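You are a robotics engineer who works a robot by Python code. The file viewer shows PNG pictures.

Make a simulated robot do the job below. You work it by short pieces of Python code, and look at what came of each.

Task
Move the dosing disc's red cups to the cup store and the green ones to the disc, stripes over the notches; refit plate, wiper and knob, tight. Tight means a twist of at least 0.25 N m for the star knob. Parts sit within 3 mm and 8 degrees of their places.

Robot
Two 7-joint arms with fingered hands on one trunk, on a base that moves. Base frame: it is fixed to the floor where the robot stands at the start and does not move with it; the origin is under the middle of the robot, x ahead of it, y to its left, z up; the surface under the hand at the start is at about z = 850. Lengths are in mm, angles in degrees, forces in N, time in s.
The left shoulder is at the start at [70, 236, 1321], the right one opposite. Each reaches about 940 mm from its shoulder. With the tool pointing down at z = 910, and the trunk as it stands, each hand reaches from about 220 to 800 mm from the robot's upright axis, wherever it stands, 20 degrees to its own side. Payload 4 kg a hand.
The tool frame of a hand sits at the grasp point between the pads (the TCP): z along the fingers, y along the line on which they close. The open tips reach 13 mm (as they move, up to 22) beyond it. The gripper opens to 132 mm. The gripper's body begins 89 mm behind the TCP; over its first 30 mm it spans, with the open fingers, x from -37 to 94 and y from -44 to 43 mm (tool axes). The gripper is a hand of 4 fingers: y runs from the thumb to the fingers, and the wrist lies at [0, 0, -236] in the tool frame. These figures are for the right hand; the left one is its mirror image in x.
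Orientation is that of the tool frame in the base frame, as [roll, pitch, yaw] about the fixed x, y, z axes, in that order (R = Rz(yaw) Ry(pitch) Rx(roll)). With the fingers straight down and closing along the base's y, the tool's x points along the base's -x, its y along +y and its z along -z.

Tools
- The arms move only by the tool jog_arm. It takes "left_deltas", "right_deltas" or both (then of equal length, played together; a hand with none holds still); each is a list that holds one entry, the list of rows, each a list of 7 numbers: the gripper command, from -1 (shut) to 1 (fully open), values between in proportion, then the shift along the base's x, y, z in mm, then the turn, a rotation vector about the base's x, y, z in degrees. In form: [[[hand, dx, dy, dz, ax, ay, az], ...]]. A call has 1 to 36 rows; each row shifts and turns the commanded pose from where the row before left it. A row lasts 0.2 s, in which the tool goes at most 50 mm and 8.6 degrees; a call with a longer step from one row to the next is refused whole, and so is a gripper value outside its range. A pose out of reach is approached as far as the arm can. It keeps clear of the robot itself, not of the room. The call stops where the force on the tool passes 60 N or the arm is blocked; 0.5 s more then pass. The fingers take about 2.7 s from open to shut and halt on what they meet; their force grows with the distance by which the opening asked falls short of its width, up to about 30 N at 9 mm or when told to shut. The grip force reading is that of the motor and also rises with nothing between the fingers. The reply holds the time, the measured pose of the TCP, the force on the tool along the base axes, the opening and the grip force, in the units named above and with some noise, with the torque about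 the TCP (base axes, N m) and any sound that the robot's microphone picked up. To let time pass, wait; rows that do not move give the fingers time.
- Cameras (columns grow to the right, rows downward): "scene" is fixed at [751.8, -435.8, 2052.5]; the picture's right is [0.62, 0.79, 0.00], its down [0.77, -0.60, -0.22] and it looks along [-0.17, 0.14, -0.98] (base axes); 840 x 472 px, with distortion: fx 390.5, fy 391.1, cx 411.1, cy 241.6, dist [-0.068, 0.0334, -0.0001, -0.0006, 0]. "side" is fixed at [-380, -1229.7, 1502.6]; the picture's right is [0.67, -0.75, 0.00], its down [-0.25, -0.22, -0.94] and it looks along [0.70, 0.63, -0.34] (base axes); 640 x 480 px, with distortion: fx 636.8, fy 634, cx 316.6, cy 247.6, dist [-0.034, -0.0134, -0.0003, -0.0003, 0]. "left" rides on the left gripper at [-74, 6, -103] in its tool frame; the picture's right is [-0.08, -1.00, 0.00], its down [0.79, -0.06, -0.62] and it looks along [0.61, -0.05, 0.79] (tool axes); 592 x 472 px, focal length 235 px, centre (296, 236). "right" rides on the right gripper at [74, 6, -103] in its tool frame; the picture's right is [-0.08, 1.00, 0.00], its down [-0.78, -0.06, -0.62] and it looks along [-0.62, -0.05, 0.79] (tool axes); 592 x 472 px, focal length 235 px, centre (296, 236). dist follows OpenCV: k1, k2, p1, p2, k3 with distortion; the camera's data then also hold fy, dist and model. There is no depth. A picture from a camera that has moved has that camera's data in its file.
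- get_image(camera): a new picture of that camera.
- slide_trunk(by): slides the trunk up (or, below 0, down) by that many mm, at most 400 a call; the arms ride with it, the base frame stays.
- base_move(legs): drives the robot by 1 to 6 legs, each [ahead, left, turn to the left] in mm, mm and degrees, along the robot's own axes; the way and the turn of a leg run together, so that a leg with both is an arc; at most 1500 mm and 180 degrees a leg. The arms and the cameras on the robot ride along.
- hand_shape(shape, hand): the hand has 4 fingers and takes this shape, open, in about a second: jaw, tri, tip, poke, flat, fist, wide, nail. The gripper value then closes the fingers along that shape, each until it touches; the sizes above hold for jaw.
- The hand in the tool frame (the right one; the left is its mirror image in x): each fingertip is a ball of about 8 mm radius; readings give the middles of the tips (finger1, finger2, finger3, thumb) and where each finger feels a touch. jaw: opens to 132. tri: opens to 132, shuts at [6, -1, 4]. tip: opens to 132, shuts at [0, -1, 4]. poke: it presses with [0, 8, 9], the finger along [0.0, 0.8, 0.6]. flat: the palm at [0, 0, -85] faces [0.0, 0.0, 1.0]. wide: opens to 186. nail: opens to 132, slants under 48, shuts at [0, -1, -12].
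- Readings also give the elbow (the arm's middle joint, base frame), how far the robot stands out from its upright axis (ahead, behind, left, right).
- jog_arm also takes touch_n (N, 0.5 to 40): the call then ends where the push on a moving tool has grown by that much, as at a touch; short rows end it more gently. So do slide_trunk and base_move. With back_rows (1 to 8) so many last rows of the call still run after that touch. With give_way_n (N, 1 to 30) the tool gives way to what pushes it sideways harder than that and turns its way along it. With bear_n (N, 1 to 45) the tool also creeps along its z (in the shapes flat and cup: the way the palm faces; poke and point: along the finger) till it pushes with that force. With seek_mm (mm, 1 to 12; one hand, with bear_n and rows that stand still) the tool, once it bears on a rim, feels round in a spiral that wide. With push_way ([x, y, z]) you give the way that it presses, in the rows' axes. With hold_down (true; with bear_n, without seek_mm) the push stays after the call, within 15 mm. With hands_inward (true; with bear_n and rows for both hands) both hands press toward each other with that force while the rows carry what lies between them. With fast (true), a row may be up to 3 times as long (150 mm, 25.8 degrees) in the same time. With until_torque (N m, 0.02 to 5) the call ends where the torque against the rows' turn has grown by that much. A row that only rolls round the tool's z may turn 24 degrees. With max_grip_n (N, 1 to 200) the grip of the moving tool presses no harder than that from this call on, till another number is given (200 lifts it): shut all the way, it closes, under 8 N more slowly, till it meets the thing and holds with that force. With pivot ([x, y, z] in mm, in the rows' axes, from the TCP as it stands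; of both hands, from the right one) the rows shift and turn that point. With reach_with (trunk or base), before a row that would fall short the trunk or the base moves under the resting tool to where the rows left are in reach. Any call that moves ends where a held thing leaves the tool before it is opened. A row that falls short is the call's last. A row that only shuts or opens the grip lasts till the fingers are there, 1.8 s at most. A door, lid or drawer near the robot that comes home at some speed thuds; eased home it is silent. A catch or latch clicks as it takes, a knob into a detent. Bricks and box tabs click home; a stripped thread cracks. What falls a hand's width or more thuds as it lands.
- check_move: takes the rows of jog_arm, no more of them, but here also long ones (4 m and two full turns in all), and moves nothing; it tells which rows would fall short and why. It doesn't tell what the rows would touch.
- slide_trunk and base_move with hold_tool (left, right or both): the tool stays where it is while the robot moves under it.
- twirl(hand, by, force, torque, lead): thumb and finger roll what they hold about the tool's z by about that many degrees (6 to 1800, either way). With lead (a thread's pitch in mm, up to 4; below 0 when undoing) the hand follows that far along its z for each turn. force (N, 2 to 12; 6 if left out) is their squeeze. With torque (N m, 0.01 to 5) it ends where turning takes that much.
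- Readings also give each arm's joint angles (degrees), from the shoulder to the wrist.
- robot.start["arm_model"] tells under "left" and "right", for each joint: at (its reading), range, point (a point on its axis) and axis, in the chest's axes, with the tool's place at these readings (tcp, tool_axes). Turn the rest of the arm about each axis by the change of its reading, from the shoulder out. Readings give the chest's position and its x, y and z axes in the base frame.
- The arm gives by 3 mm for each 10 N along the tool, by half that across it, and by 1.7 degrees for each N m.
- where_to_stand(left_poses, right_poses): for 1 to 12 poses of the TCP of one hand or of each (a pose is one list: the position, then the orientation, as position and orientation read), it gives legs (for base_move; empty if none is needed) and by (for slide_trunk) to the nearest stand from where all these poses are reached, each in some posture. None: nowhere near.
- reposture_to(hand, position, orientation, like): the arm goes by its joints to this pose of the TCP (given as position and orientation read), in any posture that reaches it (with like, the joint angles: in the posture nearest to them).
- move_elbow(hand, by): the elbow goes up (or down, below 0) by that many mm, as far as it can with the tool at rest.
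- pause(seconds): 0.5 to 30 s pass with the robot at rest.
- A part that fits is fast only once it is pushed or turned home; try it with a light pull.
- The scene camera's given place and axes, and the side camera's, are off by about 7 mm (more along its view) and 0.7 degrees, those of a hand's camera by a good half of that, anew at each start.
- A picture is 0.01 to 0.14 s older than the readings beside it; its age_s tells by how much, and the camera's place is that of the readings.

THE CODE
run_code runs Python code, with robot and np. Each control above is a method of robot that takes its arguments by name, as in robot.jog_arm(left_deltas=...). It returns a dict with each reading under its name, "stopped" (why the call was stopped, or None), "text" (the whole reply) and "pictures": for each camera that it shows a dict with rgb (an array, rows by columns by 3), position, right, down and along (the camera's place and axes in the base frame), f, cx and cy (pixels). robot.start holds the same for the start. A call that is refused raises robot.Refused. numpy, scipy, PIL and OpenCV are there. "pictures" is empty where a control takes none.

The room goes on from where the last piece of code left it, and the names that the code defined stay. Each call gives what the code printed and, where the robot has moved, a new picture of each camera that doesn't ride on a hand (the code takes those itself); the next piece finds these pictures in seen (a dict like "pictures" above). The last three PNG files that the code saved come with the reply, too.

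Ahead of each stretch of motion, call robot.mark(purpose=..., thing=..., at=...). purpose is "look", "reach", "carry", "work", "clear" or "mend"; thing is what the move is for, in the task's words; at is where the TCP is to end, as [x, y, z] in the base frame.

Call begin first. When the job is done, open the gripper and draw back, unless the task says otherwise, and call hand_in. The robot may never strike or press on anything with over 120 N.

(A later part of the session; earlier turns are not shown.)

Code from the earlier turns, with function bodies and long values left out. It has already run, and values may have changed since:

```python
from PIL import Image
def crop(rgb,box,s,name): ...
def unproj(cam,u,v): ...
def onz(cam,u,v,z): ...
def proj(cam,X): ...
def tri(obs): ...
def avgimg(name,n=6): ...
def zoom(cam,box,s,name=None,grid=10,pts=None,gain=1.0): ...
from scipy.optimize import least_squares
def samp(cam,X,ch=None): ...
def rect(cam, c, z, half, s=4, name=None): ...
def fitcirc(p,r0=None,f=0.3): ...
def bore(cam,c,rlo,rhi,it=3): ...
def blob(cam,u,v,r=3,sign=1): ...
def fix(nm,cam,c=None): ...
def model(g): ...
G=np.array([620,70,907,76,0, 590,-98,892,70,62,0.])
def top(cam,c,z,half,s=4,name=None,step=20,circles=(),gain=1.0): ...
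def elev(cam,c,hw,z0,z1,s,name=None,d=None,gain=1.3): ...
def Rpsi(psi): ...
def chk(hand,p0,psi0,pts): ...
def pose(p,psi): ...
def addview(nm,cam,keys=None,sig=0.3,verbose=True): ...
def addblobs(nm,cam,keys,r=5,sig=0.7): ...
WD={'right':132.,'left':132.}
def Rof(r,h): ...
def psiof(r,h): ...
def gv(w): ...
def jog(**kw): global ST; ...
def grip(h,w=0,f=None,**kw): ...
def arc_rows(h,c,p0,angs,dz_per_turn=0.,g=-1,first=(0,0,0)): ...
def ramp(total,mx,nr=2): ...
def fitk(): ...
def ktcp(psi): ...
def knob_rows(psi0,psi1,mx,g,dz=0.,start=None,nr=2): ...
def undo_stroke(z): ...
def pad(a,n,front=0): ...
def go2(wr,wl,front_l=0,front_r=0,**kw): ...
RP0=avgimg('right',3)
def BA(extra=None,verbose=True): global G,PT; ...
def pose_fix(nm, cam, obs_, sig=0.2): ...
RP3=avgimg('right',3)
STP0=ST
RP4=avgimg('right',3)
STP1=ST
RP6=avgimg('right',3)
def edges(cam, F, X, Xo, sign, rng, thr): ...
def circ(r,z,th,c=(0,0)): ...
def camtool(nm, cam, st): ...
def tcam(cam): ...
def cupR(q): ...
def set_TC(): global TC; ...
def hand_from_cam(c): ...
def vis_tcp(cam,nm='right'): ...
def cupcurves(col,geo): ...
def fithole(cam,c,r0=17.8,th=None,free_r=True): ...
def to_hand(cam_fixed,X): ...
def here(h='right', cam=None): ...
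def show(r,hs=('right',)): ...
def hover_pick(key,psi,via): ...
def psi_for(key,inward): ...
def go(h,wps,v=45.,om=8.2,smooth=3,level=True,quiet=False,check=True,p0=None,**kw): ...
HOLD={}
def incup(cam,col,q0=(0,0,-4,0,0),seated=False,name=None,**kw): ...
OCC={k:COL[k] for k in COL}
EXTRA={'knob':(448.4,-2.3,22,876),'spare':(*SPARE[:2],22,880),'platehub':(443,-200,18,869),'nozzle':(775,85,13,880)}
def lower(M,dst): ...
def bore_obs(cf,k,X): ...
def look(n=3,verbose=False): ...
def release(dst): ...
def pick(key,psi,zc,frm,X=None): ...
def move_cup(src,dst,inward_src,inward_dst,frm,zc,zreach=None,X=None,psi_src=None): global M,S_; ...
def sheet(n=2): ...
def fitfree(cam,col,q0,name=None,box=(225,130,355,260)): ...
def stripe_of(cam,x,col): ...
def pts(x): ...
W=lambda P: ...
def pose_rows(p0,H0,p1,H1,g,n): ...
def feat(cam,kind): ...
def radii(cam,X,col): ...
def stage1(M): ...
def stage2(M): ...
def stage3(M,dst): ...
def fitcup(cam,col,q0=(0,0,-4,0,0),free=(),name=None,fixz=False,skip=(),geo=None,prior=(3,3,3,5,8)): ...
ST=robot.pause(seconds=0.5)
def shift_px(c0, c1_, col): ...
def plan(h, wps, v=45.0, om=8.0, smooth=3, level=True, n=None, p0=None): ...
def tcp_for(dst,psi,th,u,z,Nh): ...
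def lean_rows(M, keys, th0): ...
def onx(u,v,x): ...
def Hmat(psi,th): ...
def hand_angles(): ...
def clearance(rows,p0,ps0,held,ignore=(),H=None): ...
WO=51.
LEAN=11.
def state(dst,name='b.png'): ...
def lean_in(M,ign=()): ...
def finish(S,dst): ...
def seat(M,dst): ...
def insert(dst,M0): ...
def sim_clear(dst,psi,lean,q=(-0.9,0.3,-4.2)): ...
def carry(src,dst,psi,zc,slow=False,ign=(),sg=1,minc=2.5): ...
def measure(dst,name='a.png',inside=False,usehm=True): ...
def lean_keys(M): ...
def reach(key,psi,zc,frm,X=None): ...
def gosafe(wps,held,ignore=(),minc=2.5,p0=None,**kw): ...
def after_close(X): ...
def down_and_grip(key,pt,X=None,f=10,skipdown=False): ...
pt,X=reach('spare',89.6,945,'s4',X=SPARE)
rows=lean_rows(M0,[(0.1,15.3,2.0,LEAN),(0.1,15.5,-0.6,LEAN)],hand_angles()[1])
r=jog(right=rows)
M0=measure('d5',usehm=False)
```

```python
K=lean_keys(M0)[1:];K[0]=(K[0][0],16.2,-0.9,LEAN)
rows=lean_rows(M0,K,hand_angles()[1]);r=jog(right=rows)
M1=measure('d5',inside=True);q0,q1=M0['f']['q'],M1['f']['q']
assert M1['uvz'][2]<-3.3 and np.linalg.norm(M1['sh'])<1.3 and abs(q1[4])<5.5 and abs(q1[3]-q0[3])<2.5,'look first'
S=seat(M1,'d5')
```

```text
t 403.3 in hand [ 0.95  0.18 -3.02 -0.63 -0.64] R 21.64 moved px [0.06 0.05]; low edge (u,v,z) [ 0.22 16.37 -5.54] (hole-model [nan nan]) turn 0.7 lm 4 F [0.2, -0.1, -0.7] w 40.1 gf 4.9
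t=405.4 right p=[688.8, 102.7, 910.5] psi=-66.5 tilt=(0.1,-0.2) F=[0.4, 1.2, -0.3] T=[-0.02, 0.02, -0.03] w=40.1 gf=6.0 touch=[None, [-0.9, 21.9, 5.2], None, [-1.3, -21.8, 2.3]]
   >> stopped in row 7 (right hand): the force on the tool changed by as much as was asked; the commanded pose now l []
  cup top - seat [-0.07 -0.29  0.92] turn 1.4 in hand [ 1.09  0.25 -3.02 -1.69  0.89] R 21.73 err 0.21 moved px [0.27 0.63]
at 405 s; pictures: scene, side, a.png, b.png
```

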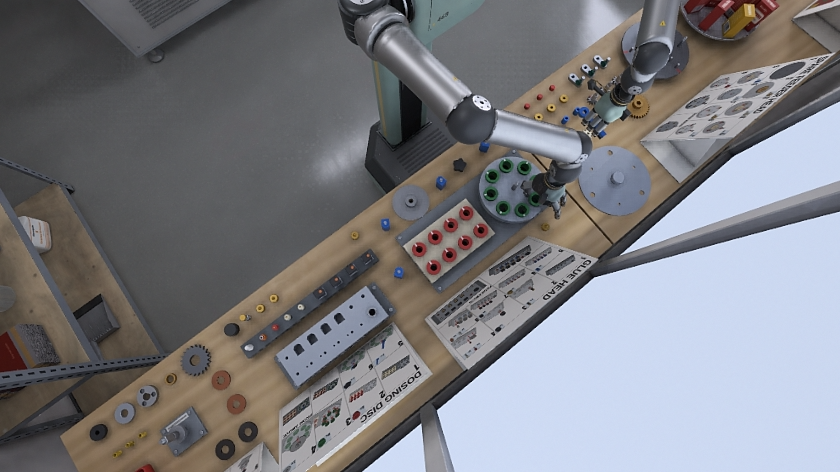

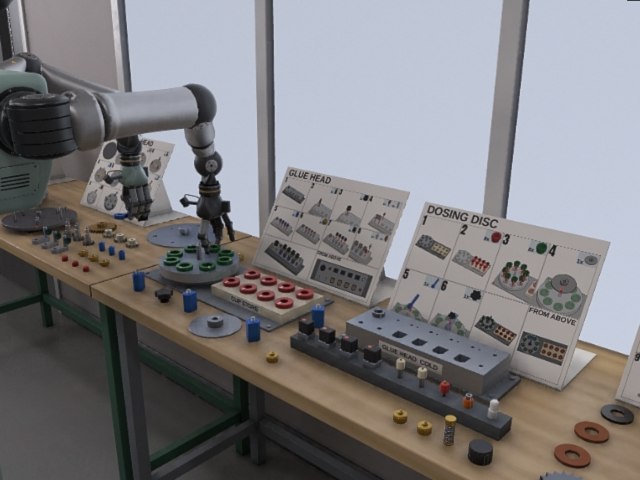

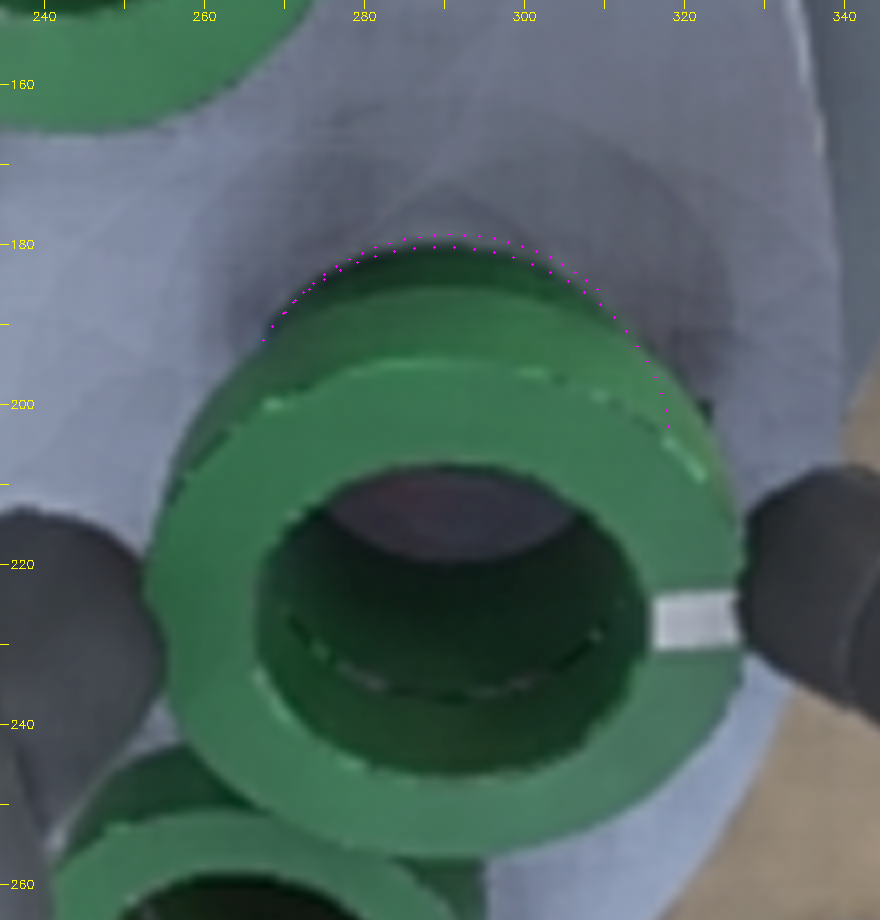

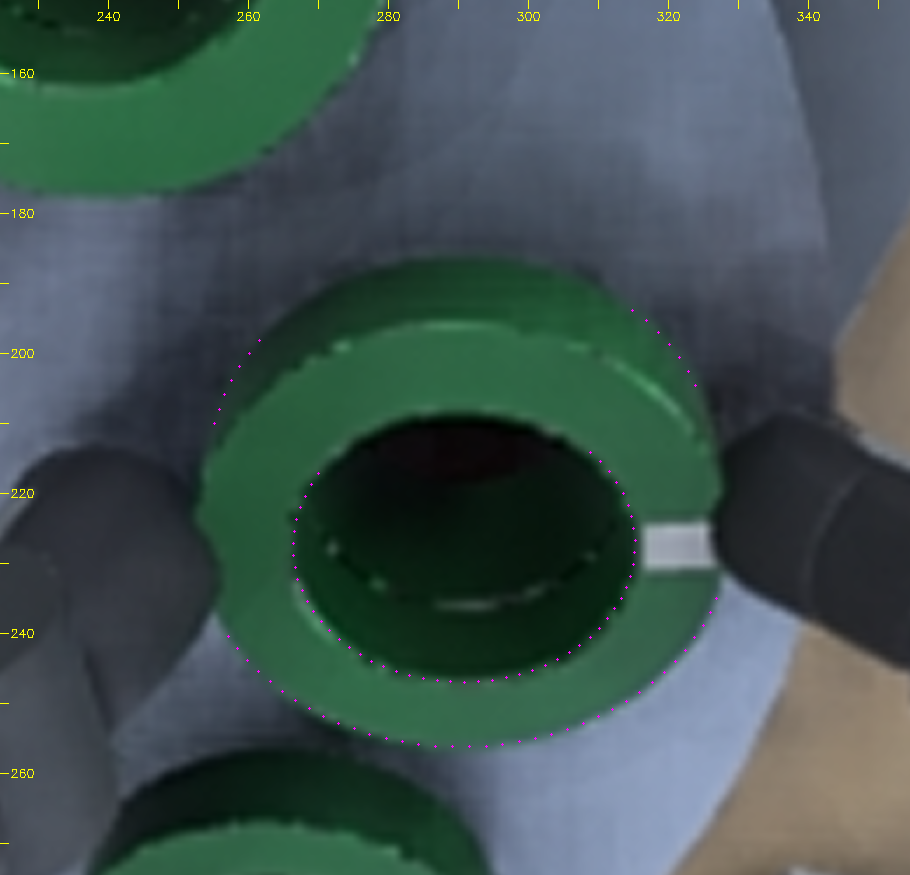

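```python
release('d5')
import linecache
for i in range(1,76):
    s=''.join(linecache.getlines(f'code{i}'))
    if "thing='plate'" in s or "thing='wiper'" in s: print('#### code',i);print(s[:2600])
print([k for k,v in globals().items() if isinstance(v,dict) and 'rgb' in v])
```

```text
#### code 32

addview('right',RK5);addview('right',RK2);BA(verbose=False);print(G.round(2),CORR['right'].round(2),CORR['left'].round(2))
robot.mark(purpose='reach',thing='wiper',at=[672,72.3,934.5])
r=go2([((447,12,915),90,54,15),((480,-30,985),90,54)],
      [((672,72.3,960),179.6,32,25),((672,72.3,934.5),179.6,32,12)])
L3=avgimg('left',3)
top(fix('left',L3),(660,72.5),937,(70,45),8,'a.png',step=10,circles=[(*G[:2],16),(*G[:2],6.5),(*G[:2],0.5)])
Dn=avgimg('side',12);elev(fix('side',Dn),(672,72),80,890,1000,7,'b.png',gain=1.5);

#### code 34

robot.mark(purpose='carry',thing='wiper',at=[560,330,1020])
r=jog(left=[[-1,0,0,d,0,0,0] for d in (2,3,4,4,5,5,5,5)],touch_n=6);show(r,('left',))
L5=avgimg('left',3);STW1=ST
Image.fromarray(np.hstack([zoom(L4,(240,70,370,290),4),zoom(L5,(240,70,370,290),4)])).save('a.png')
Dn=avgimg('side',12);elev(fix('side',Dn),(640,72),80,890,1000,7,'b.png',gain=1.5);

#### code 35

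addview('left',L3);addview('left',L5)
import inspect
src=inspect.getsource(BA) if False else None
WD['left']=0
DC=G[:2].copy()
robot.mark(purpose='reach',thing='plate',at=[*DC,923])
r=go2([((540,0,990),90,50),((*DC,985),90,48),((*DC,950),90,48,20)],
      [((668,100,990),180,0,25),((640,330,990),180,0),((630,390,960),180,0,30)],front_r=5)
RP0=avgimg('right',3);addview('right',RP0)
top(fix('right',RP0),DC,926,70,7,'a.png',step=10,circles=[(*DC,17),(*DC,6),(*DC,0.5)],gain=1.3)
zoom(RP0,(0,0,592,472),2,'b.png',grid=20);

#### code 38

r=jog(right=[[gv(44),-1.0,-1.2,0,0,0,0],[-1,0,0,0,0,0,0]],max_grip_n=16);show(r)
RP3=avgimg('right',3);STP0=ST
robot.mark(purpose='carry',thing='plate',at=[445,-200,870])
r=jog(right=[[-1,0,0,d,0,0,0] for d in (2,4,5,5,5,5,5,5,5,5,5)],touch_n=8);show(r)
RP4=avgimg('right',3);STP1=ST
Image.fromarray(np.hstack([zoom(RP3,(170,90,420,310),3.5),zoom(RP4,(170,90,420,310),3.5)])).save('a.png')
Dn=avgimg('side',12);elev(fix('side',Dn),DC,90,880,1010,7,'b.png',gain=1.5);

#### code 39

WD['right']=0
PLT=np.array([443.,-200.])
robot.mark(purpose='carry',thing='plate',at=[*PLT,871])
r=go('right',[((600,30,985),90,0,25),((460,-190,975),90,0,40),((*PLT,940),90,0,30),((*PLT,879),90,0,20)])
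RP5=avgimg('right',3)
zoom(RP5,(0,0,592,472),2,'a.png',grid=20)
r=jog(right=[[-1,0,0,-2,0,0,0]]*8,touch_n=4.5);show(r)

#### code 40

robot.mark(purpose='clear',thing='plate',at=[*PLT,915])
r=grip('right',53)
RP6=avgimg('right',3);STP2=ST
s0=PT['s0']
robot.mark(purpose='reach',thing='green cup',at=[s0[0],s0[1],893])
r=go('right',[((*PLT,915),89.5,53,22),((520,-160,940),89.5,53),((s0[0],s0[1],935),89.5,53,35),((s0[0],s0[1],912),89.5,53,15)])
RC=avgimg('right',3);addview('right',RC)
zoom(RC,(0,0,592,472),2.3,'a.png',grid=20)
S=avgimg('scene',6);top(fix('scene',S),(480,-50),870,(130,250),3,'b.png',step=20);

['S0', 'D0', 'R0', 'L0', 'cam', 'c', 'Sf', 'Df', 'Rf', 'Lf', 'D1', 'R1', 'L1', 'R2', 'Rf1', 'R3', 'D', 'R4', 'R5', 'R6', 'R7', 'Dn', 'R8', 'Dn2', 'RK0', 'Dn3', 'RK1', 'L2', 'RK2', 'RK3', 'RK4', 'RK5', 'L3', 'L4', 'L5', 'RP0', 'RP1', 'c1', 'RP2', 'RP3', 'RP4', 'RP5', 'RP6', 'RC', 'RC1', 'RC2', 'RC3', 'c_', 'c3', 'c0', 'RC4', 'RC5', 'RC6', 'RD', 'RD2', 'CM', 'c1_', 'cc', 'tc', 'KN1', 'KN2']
at 408 s; pictures: scene, side
```

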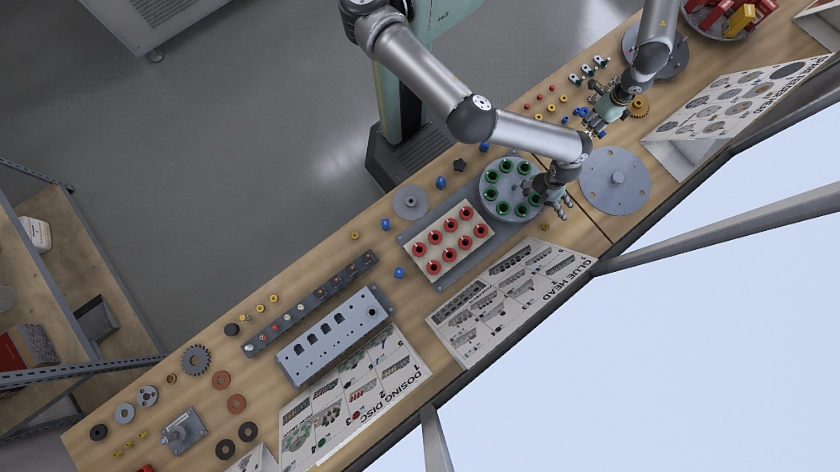

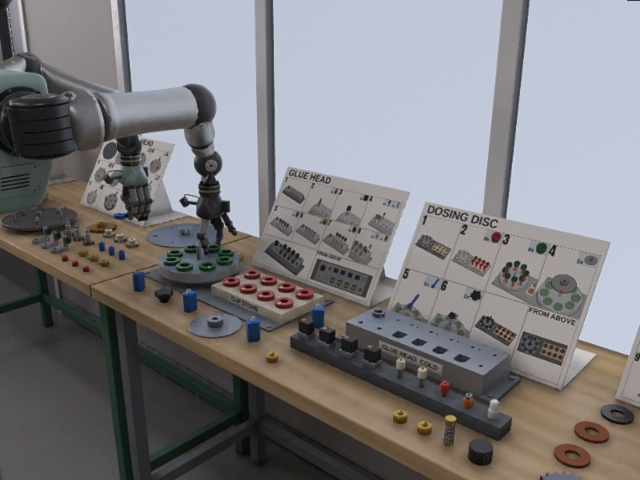

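```python
Image.fromarray(np.vstack([np.hstack([RP0['rgb'],RP3['rgb']]),np.hstack([RP4['rgb'],RP6['rgb']])])).save('a.png')
Image.fromarray(np.hstack([zoom(RP3,(200,130,390,300),4),zoom(RP4,(200,130,390,300),4)])).save('b.png')
print(STP0['right_position'],STP0['right_width'],STP1['right_position'],STP1['right_force'],STP1['right_grip_force'],STP1.get('right_touch'))
```

```text
[619.9, 74.3, 926.3] 31.0 [618.8, 73.6, 977.6] [0.3, -1.0, -4.4] 16.0 [None, [-0.4, 17.3, 4.9], None, [0.1, -17.9, 3.6]]
at 408 s; pictures: a.png, b.png
```

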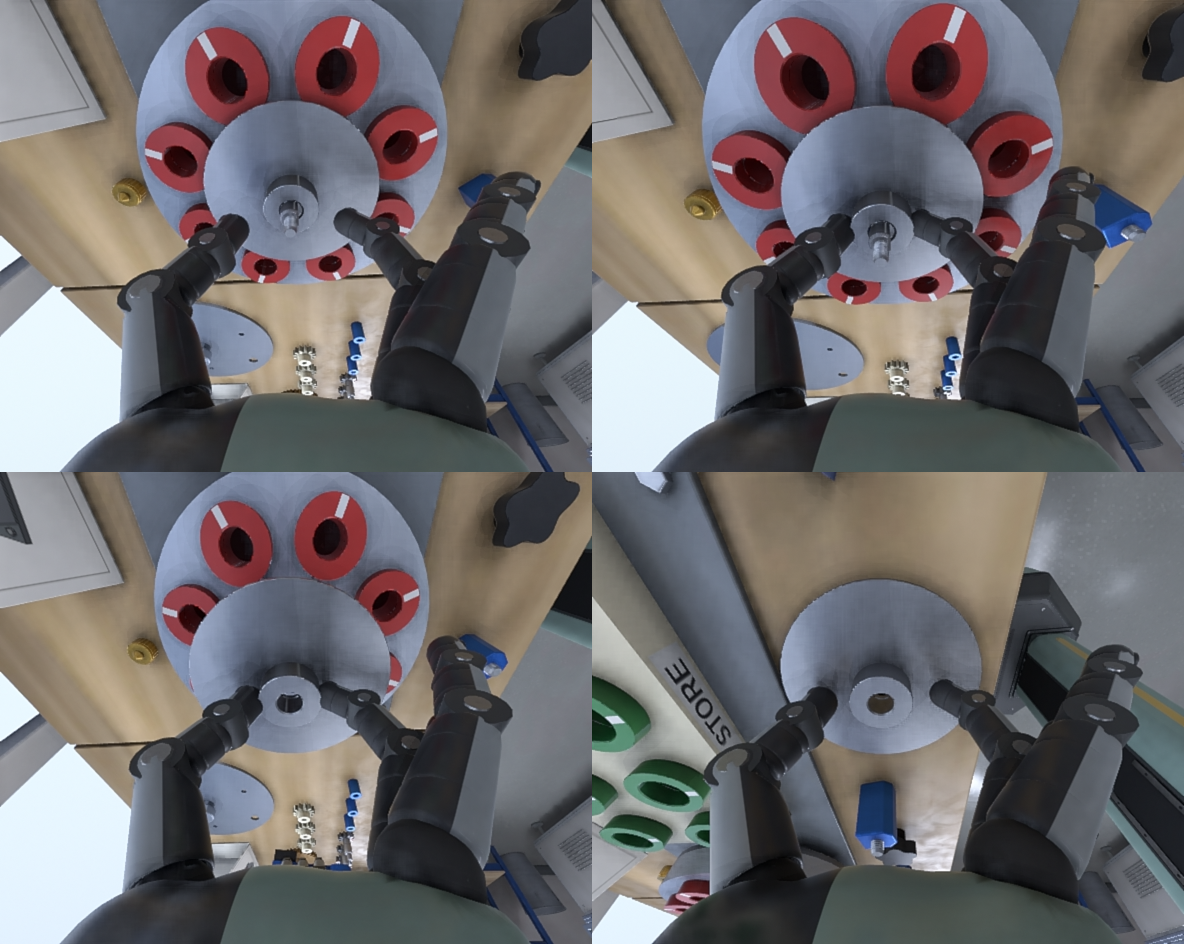

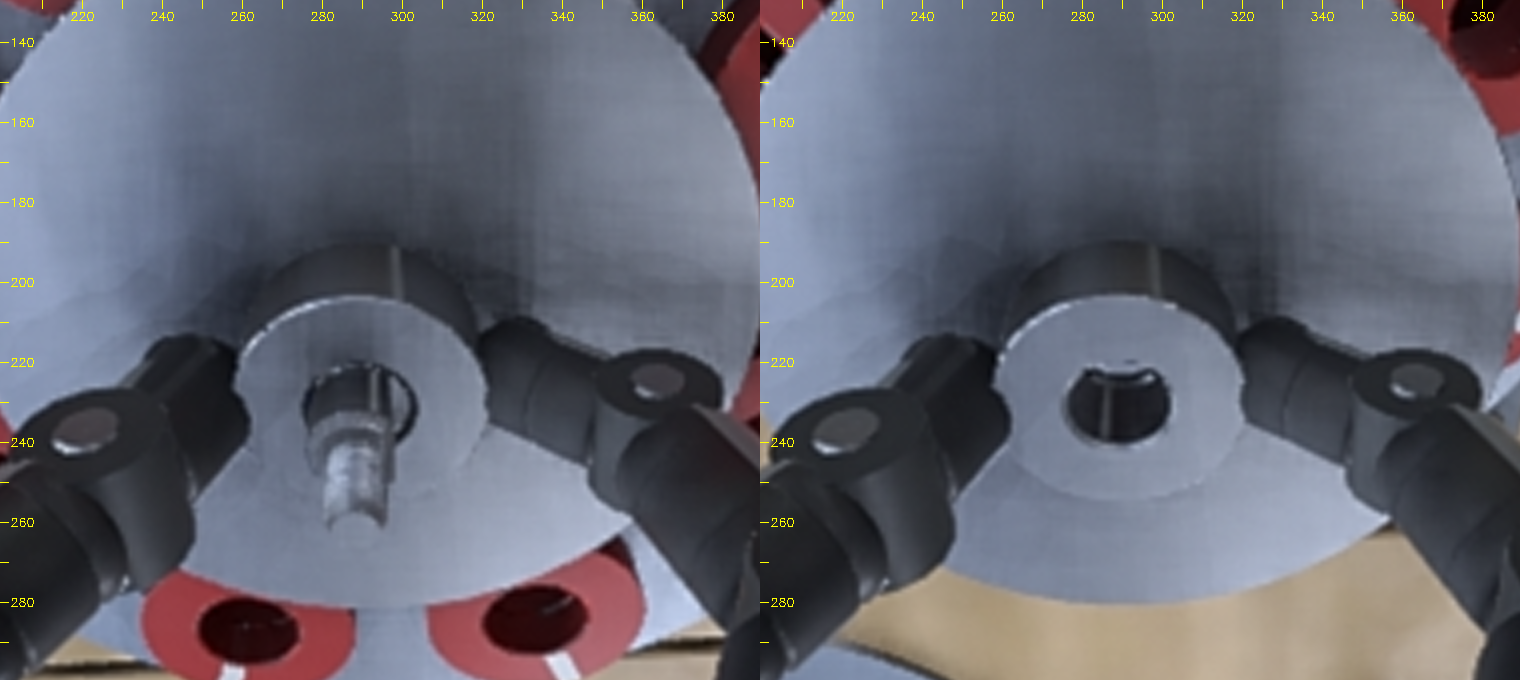

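```python
robot.mark(purpose='reach',thing='plate',at=[443,-200,869])
# plate's place from the picture taken when I set it down
c6=fix('right',RP6)
def fitring(cam,c,r0,th,kind,sign,rngs=(5,3,1.5),thr=3,free_r=True):
    x=np.r_[c[:2],r0]
    for rng in rngs:
        X,Xo=circ(x[2],c[2],th,x[:2]);E=edges(cam,feat(cam,kind),X,Xo,sign,rng,thr)
        f=lambda x:np.r_[((proj(cam,circ(x[2],c[2],th,x[:2])[0])-E[0])*E[1]).sum(1)[E[2]],(x[2]-r0)*(0.01 if free_r else 100)]
        s=least_squares(f,x,loss='cauchy',f_scale=0.3);x=s.x
    return x,int(E[2].sum()),np.median(np.abs(s.fun)).round(2)
for z in (868,870,872): print(z,fitring(c6,(443,-200,z),7.5,np.arange(0,360,6.),'l',1))
print(fitring(c6,(443,-200,855),61,np.r_[np.arange(30,150,3.),np.arange(200,340,3.)],'r',1))
top(c6,(443,-200),870,30,14,'a.png',step=10,circles=[(443,-200,7.5),(443,-200,17.5)])
p=here();ps0=psiof(ST,'right');T=np.array([443.,-200]);u=(T-p[:2])/np.linalg.norm(T-p[:2])
wps=[((p[0],p[1],p[2]+22),ps0,WO,12),((*(p[:2]+4*u),968),ps0,WO,28),((*(p[:2]+25*u),980),ps0+6,WO),((*(p[:2]+210*u),975),-5,WO),((*(T-25*u),935),41,48),((*T,915),45,48,30),((*T,893),45,48,18)]
r=gosafe(wps,False,ignore=('d5',),p0=p)
c,c1,pt,nobs=look(4);print(pt,nobs);RQ0=c1
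top(c1,(443,-200),870,30,14,'b.png',step=10,circles=[(443,-200,7.5),(443,-200,17.5)]);Image.fromarray(c['rgb']).save('c.png')
```

```text
868 (array([ 443.92827139, -197.48151058,    7.58109941]), 60, np.float64(0.27))
870 (array([ 443.72254477, -198.96665906,    7.44175425]), 60, np.float64(0.28))
872 (array([ 443.51379657, -200.45943541,    7.29942337]), 60, np.float64(0.27))
(array([ 443.46184159, -199.23289985,   59.5079796 ]), 82, np.float64(0.12))
  rows 21 clearance (5.8, 'disc', 0, 'hand', 0)
t=413.1 right p=[445.3, -198.9, 892.8] psi=44.9 tilt=(-0.2,0.2) F=[0.9, 0.1, -0.6] T=[0.02, 0.01, -0.03] w=49.2 gf=0.2 touch=None
[ 445.06794068 -199.90554567  893.89209704] 0
at 413 s; pictures: scene, side, a.png, b.png, c.png
```

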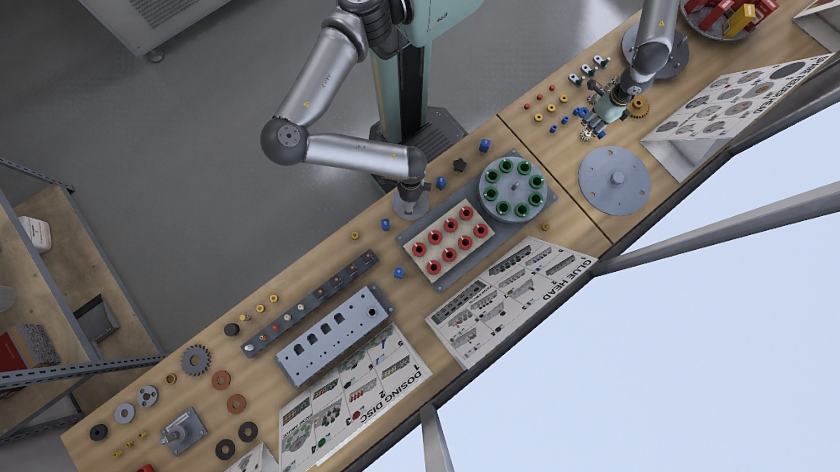

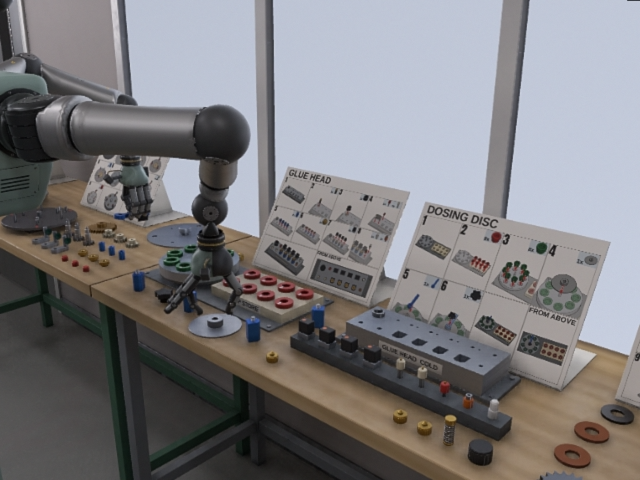

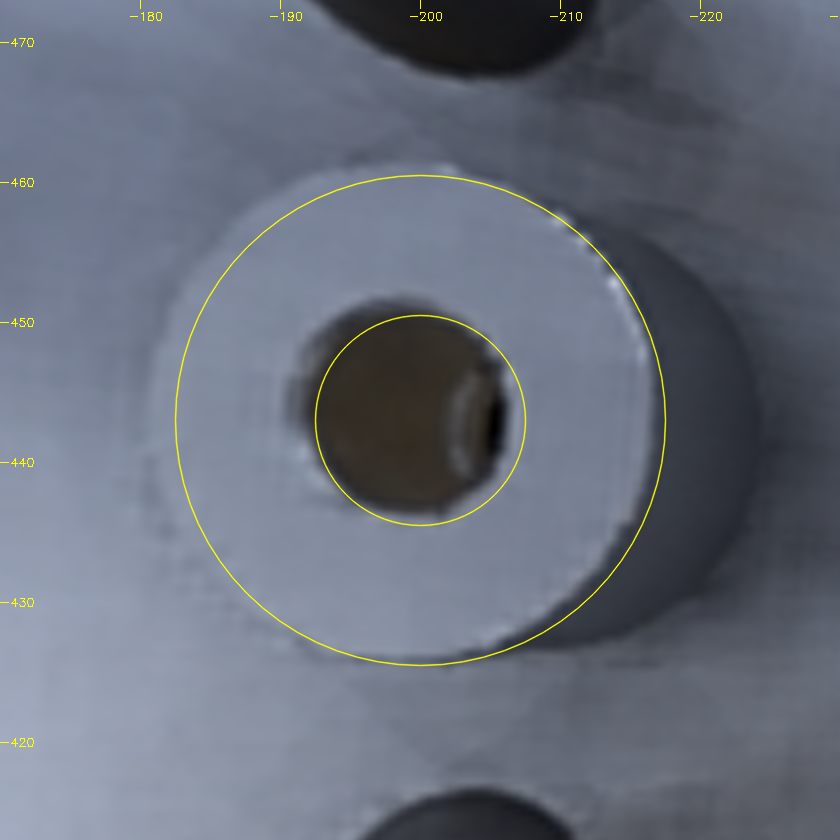

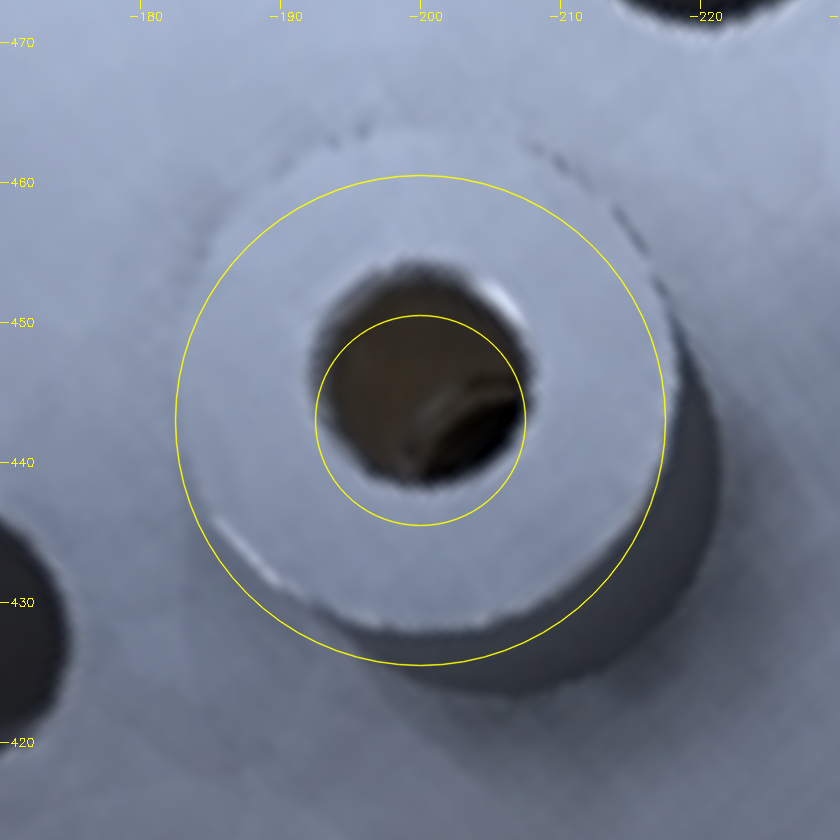

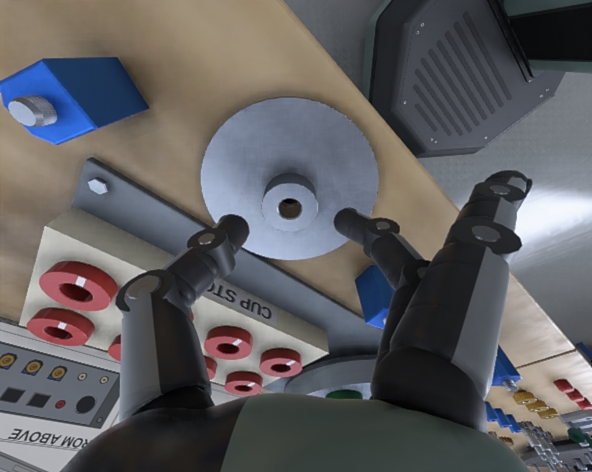

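```python
def fitplate(cam,q0,Ro=None,name=None,kind='r',sign=1,prior=(5,5,5,3,3),th_o=None):
    cam=tcam(cam);q0=np.array(q0,float);x=np.r_[q0,Ro or 60.,7.5]
    th_o=np.r_[np.arange(110,251,3.),np.arange(-38,39,3.)] if th_o is None else th_o
    def pts(x):
        R_=cupR(x);T=lambda P:R_.apply(P)+x[:3];o=[]
        for r,z,th,kd,sg,thr in [(x[5],-15,th_o,kind,sign,2),(x[6],0,np.arange(0,360,8.),'l',1,4),(17.6,0,np.arange(130,231,4.),'l',-1,4)]:
            X,(a,b)=circ(r,z,th);o.append((T(X),(T(a),T(b)),kd,sg,thr))
        return o
    for rng in (7,4,2,1.2):
        E=[edges(cam,feat(cam,kd),X,Xo,sg,rng,thr) for X,Xo,kd,sg,thr in pts(x)]
        def res(x): return np.r_[np.concatenate([((proj(cam,c[0])-e[0])*e[1]).sum(1)[e[2]] for c,e in zip(pts(x),E)]),(x[:5]-q0)/np.array(prior)*0.5,(x[5]-(Ro or 60.))*(100 if Ro else 0.01),(x[6]-7.5)*1]
        s=least_squares(res,x,loss='cauchy',f_scale=0.3 if rng<3 else 1.0);x=s.x
    if name: zoom(cam,(180,90,400,300),4.4,name,pts=np.concatenate([proj(cam,c[0]) for c in pts(x)]))
    return dict(q=x[:5].round(2),R=x[5:].round(2),n=[int(e[2].sum()) for e in E],err=np.median(np.abs(s.fun)).round(2))
print('bench, released',fitplate(RP6,(0,0,1.5,0,0),name='a.png',prior=(5,5,5,.2,.2)),hand_from_cam(fix('right',RP6))[0])
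fq=fitplate(RQ0,(0,0,-23.5,0,0),name='b.png',prior=(5,5,5,.2,.2));print('now',fq,pt)
print(fitplate(RQ0,(0,0,-23.5,0,0),Ro=60,prior=(5,5,5,.2,.2)),fitplate(RP6,(0,0,1.5,0,0),Ro=60,prior=(5,5,5,.2,.2)))
```

```text
bench, released {'q': array([ 0.36, -1.05,  0.31,  0.2 ,  0.08]), 'R': array([59.4 ,  7.37]), 'n': [73, 39, 26], 'err': np.float64(0.16)} [ 442.55710141 -199.71850004  870.01342929]
now {'q': array([ -1.9 ,  -0.66, -20.  ,  -0.48,   0.35]), 'R': array([58.41,  7.56]), 'n': [73, 45, 26], 'err': np.float64(0.13)} [ 445.06794068 -199.90554567  893.89209704]
{'q': array([  0.09,  -0.9 , -24.16,  -0.63,   0.03]), 'R': array([60.  ,  7.42]), 'n': [73, 34, 26], 'err': np.float64(0.13)} {'q': array([ 1.14, -1.12, -0.91,  0.14,  0.06]), 'R': array([60.  ,  7.45]), 'n': [73, 39, 26], 'err': np.float64(0.15)}
at 413 s; pictures: a.png, b.png
```

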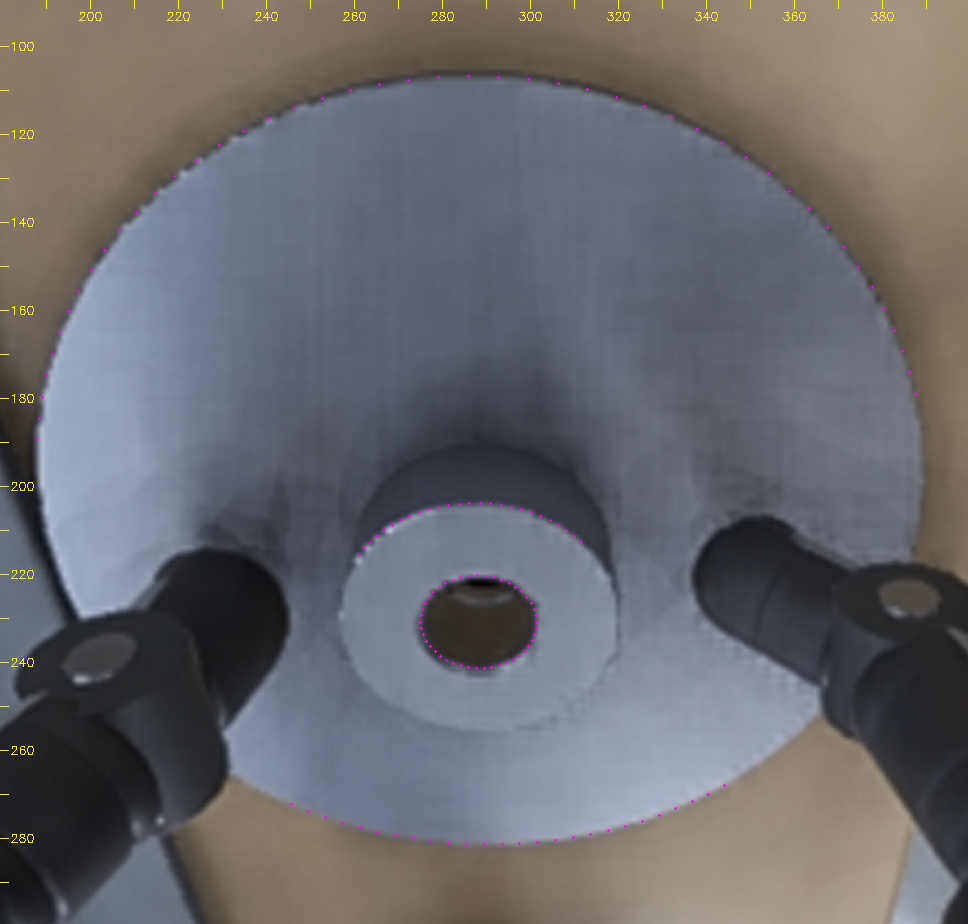

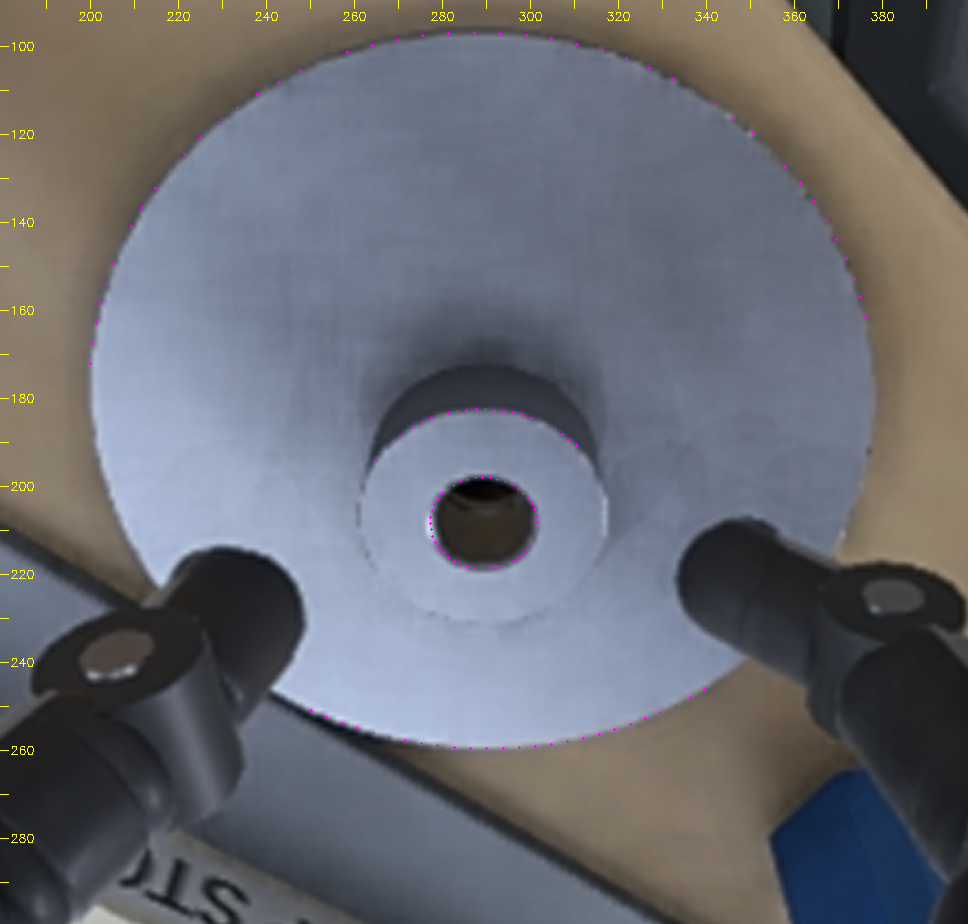

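```python
H=hand_angles()[2];d=H.apply([-0.3,-0.85,0]);dz=-23.3
r=jog(right=[[gv(48),*(d[:2]/2),dz*0.3,0,0,0],[gv(48),*(d[:2]/2),dz*0.3,0,0,0],[gv(48),0,0,dz*0.27,0,0,0],[gv(48),0,0,dz*0.13,0,0,0]],touch_n=6);show(r)
c=avgimg('right',4);fq=fitplate(c,(0,0,0,0,0),Ro=59.6,prior=(5,5,5,.2,.2),name='a.png');print(fq)
```

```text
t=414.5 right p=[444.7, -200.0, 870.6] psi=44.8 tilt=(-0.4,0.4) F=[0.3, 0.6, -0.6] T=[0.0, -0.01, -0.03] w=49.2 gf=0.1 touch=None
{'q': array([ 0.68,  0.15, -1.08, -0.61,  0.05]), 'R': array([59.6 ,  7.44]), 'n': [73, 32, 26], 'err': np.float64(0.12)}
at 414 s; pictures: scene, side, a.png
```

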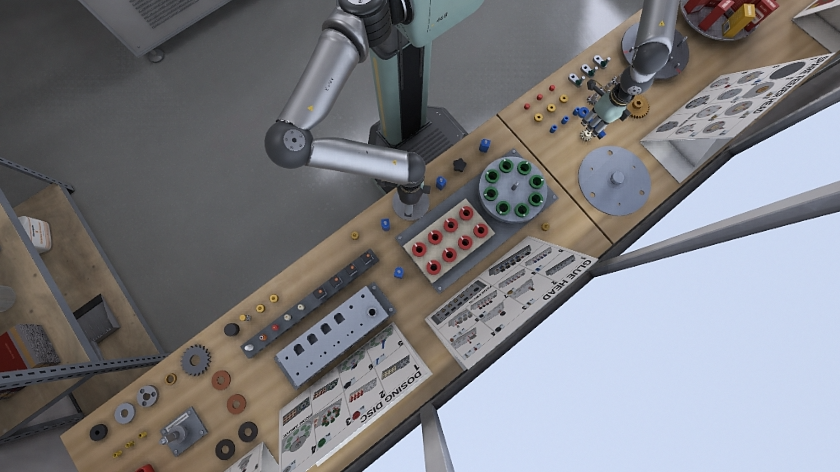

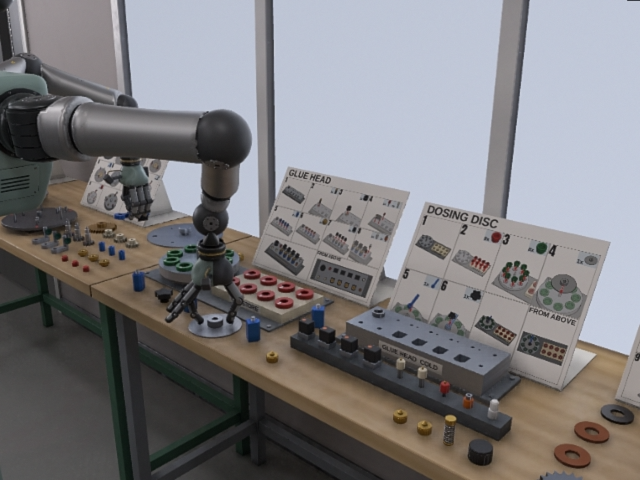

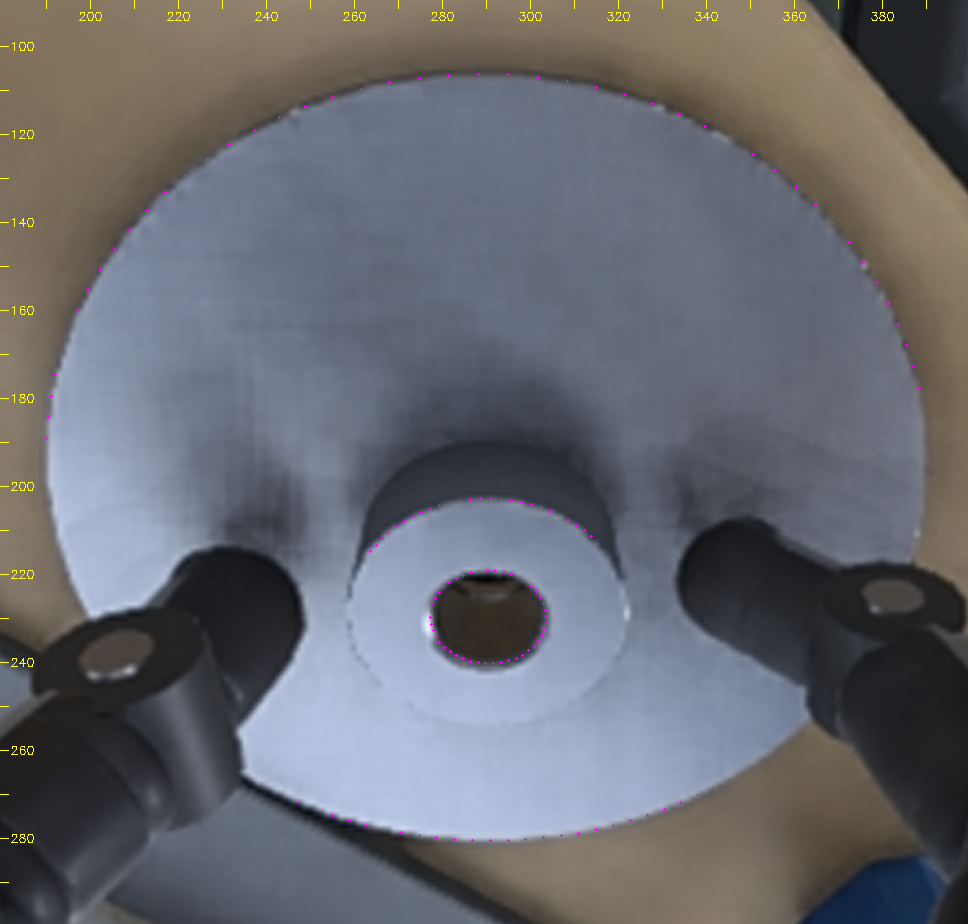

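```python
r=jog(right=[[-1,0,0,0,0,0,0]],max_grip_n=16);show(r);WD['right']=0
assert 28<r['right_width']<35 and r['right_grip_force']>10
RQ1=avgimg('right',4);fq1=fitplate(RQ1,fq['q'],Ro=59.6,prior=(5,5,5,.2,.2));print(fq1)
DC=G[:2].copy();EXTRA.pop('platehub',None)
robot.mark(purpose='carry',thing='plate',at=[*DC,927])
p=here();T=DC-hand_angles()[2].apply(fq1['q'][:3])[:2];u=(T-p[:2])/np.linalg.norm(T-p[:2])
wps=[((p[0],p[1],p[2]+8),45,0,6),((p[0],p[1],p[2]+55),45,0,20),((*(p[:2]+40*u),965),45,0,30),((*(p[:2]+140*u),992),45,0,36),((*(T-25*u),992),45,0,36),((*T,988),45,0,18),((*T,978),45,0,8)]
r=go('right',wps,p0=p)
c,c1,pt,nobs=look(4);RQ2=c1;print(pt,nobs,T);Image.fromarray(c['rgb']).save('b.png')
print(fitplate(c,fq1['q'],Ro=59.6,kind='l',sign=-1,name='a.png'))
```

```text
t=415.8 right p=[444.7, -200.0, 870.4] psi=44.8 tilt=(-0.4,0.4) F=[-0.2, 0.5, 0.5] T=[-0.03, 0.01, 0.06] w=30.6 gf=16.0 touch=[None, [-1.5, 17.5, 4.8], None, [1.1, -17.8, 3.5]]
   >>  ['right_mean force: [-0.02, -0.14, -0.17]']
{'q': array([ 0.71,  0.07, -0.8 , -0.66,  0.15]), 'R': array([59.6 ,  7.59]), 'n': [73, 39, 26], 'err': np.float64(0.16)}
t=420.6 right p=[618.3, 76.3, 979.3] psi=45.1 tilt=(0.0,-0.0) F=[0.9, 0.2, -5.6] T=[0.02, -0.04, -0.02] w=29.5 gf=15.6 touch=[None, [-0.8, 16.7, 5.3], None, [0.7, -16.3, 2.5]]
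[618.62281657  72.89036947 979.45316595] 2 [619.54671743  72.36155058]
{'q': array([ 0.85,  0.39, -1.69, -1.49,  1.09]), 'R': array([59.6,  7.3]), 'n': [63, 31, 26], 'err': np.float64(0.18)}
at 421 s; pictures: scene, side, b.png, a.png
```

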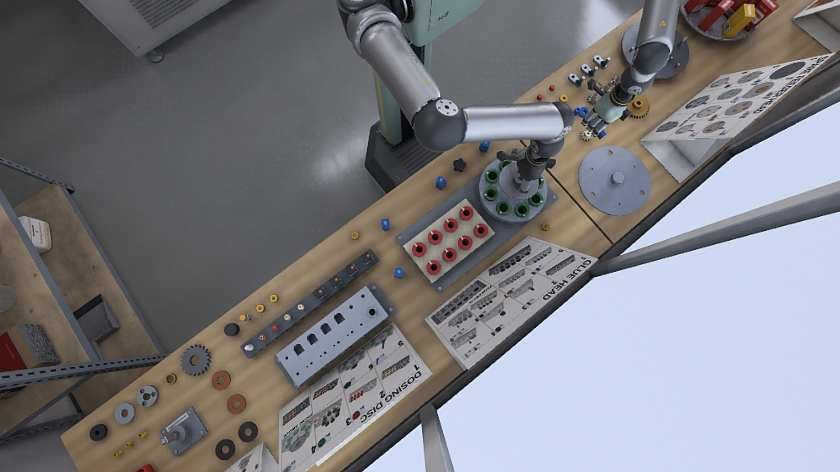

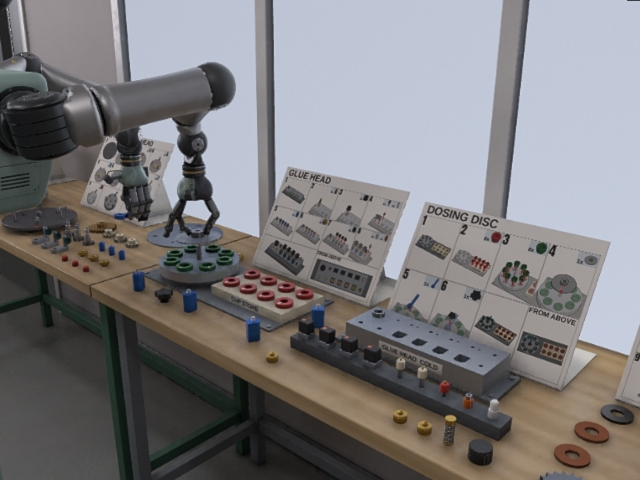

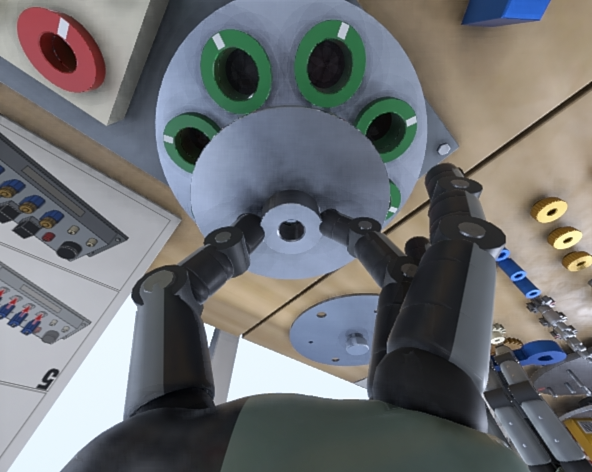

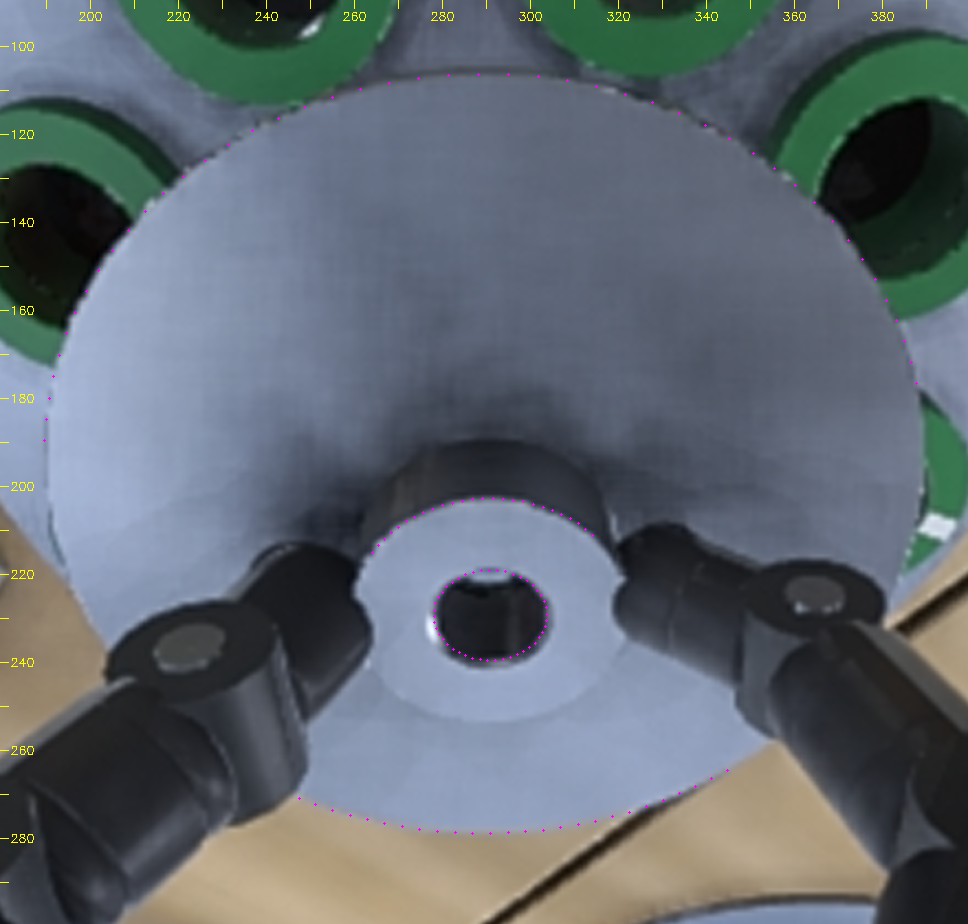

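```python
rows=[[-1,0.4,-0.1,-4,0,0,0]]*2+[[-1,0,0,-4.5,0,0,0]]*2+[[-1,0,0,-3,0,0,0]]*3+[[-1,0,0,-4.6,0,0,0]]*5+[[-1,0,0,-1.6,0,0,0]]*3
print(np.array(rows)[:,3].sum())
r=jog(right=rows,touch_n=3.0);show(r)
c,c1,pt,nobs=look(4);print(pt,nobs);Image.fromarray(c['rgb']).save('b.png')
print(fitplate(c,fq1['q'],Ro=59.6,kind='l',sign=-1,name='a.png'))
```

```text
-53.80000000000001
t=424.1 right p=[620.3, 73.6, 928.0] psi=45.1 tilt=(-0.1,0.1) F=[-1.7, 0.7, -2.9] T=[0.06, 0.09, 0.02] w=28.9 gf=16.1 touch=[None, [-0.9, 18.6, 5.4], None, [1.5, -16.5, 2.7]]
   >> stopped in row 15 (right hand): the force on the tool changed by as much as was asked; the commanded pose now  []
[619.92577695  71.37188866 928.14665157] 2
{'q': array([ 0.73,  0.59, -1.62,  0.04,  0.05]), 'R': array([59.6 ,  7.76]), 'n': [73, 37, 26], 'err': np.float64(0.22)}
at 424 s; pictures: scene, side, b.png, a.png
```

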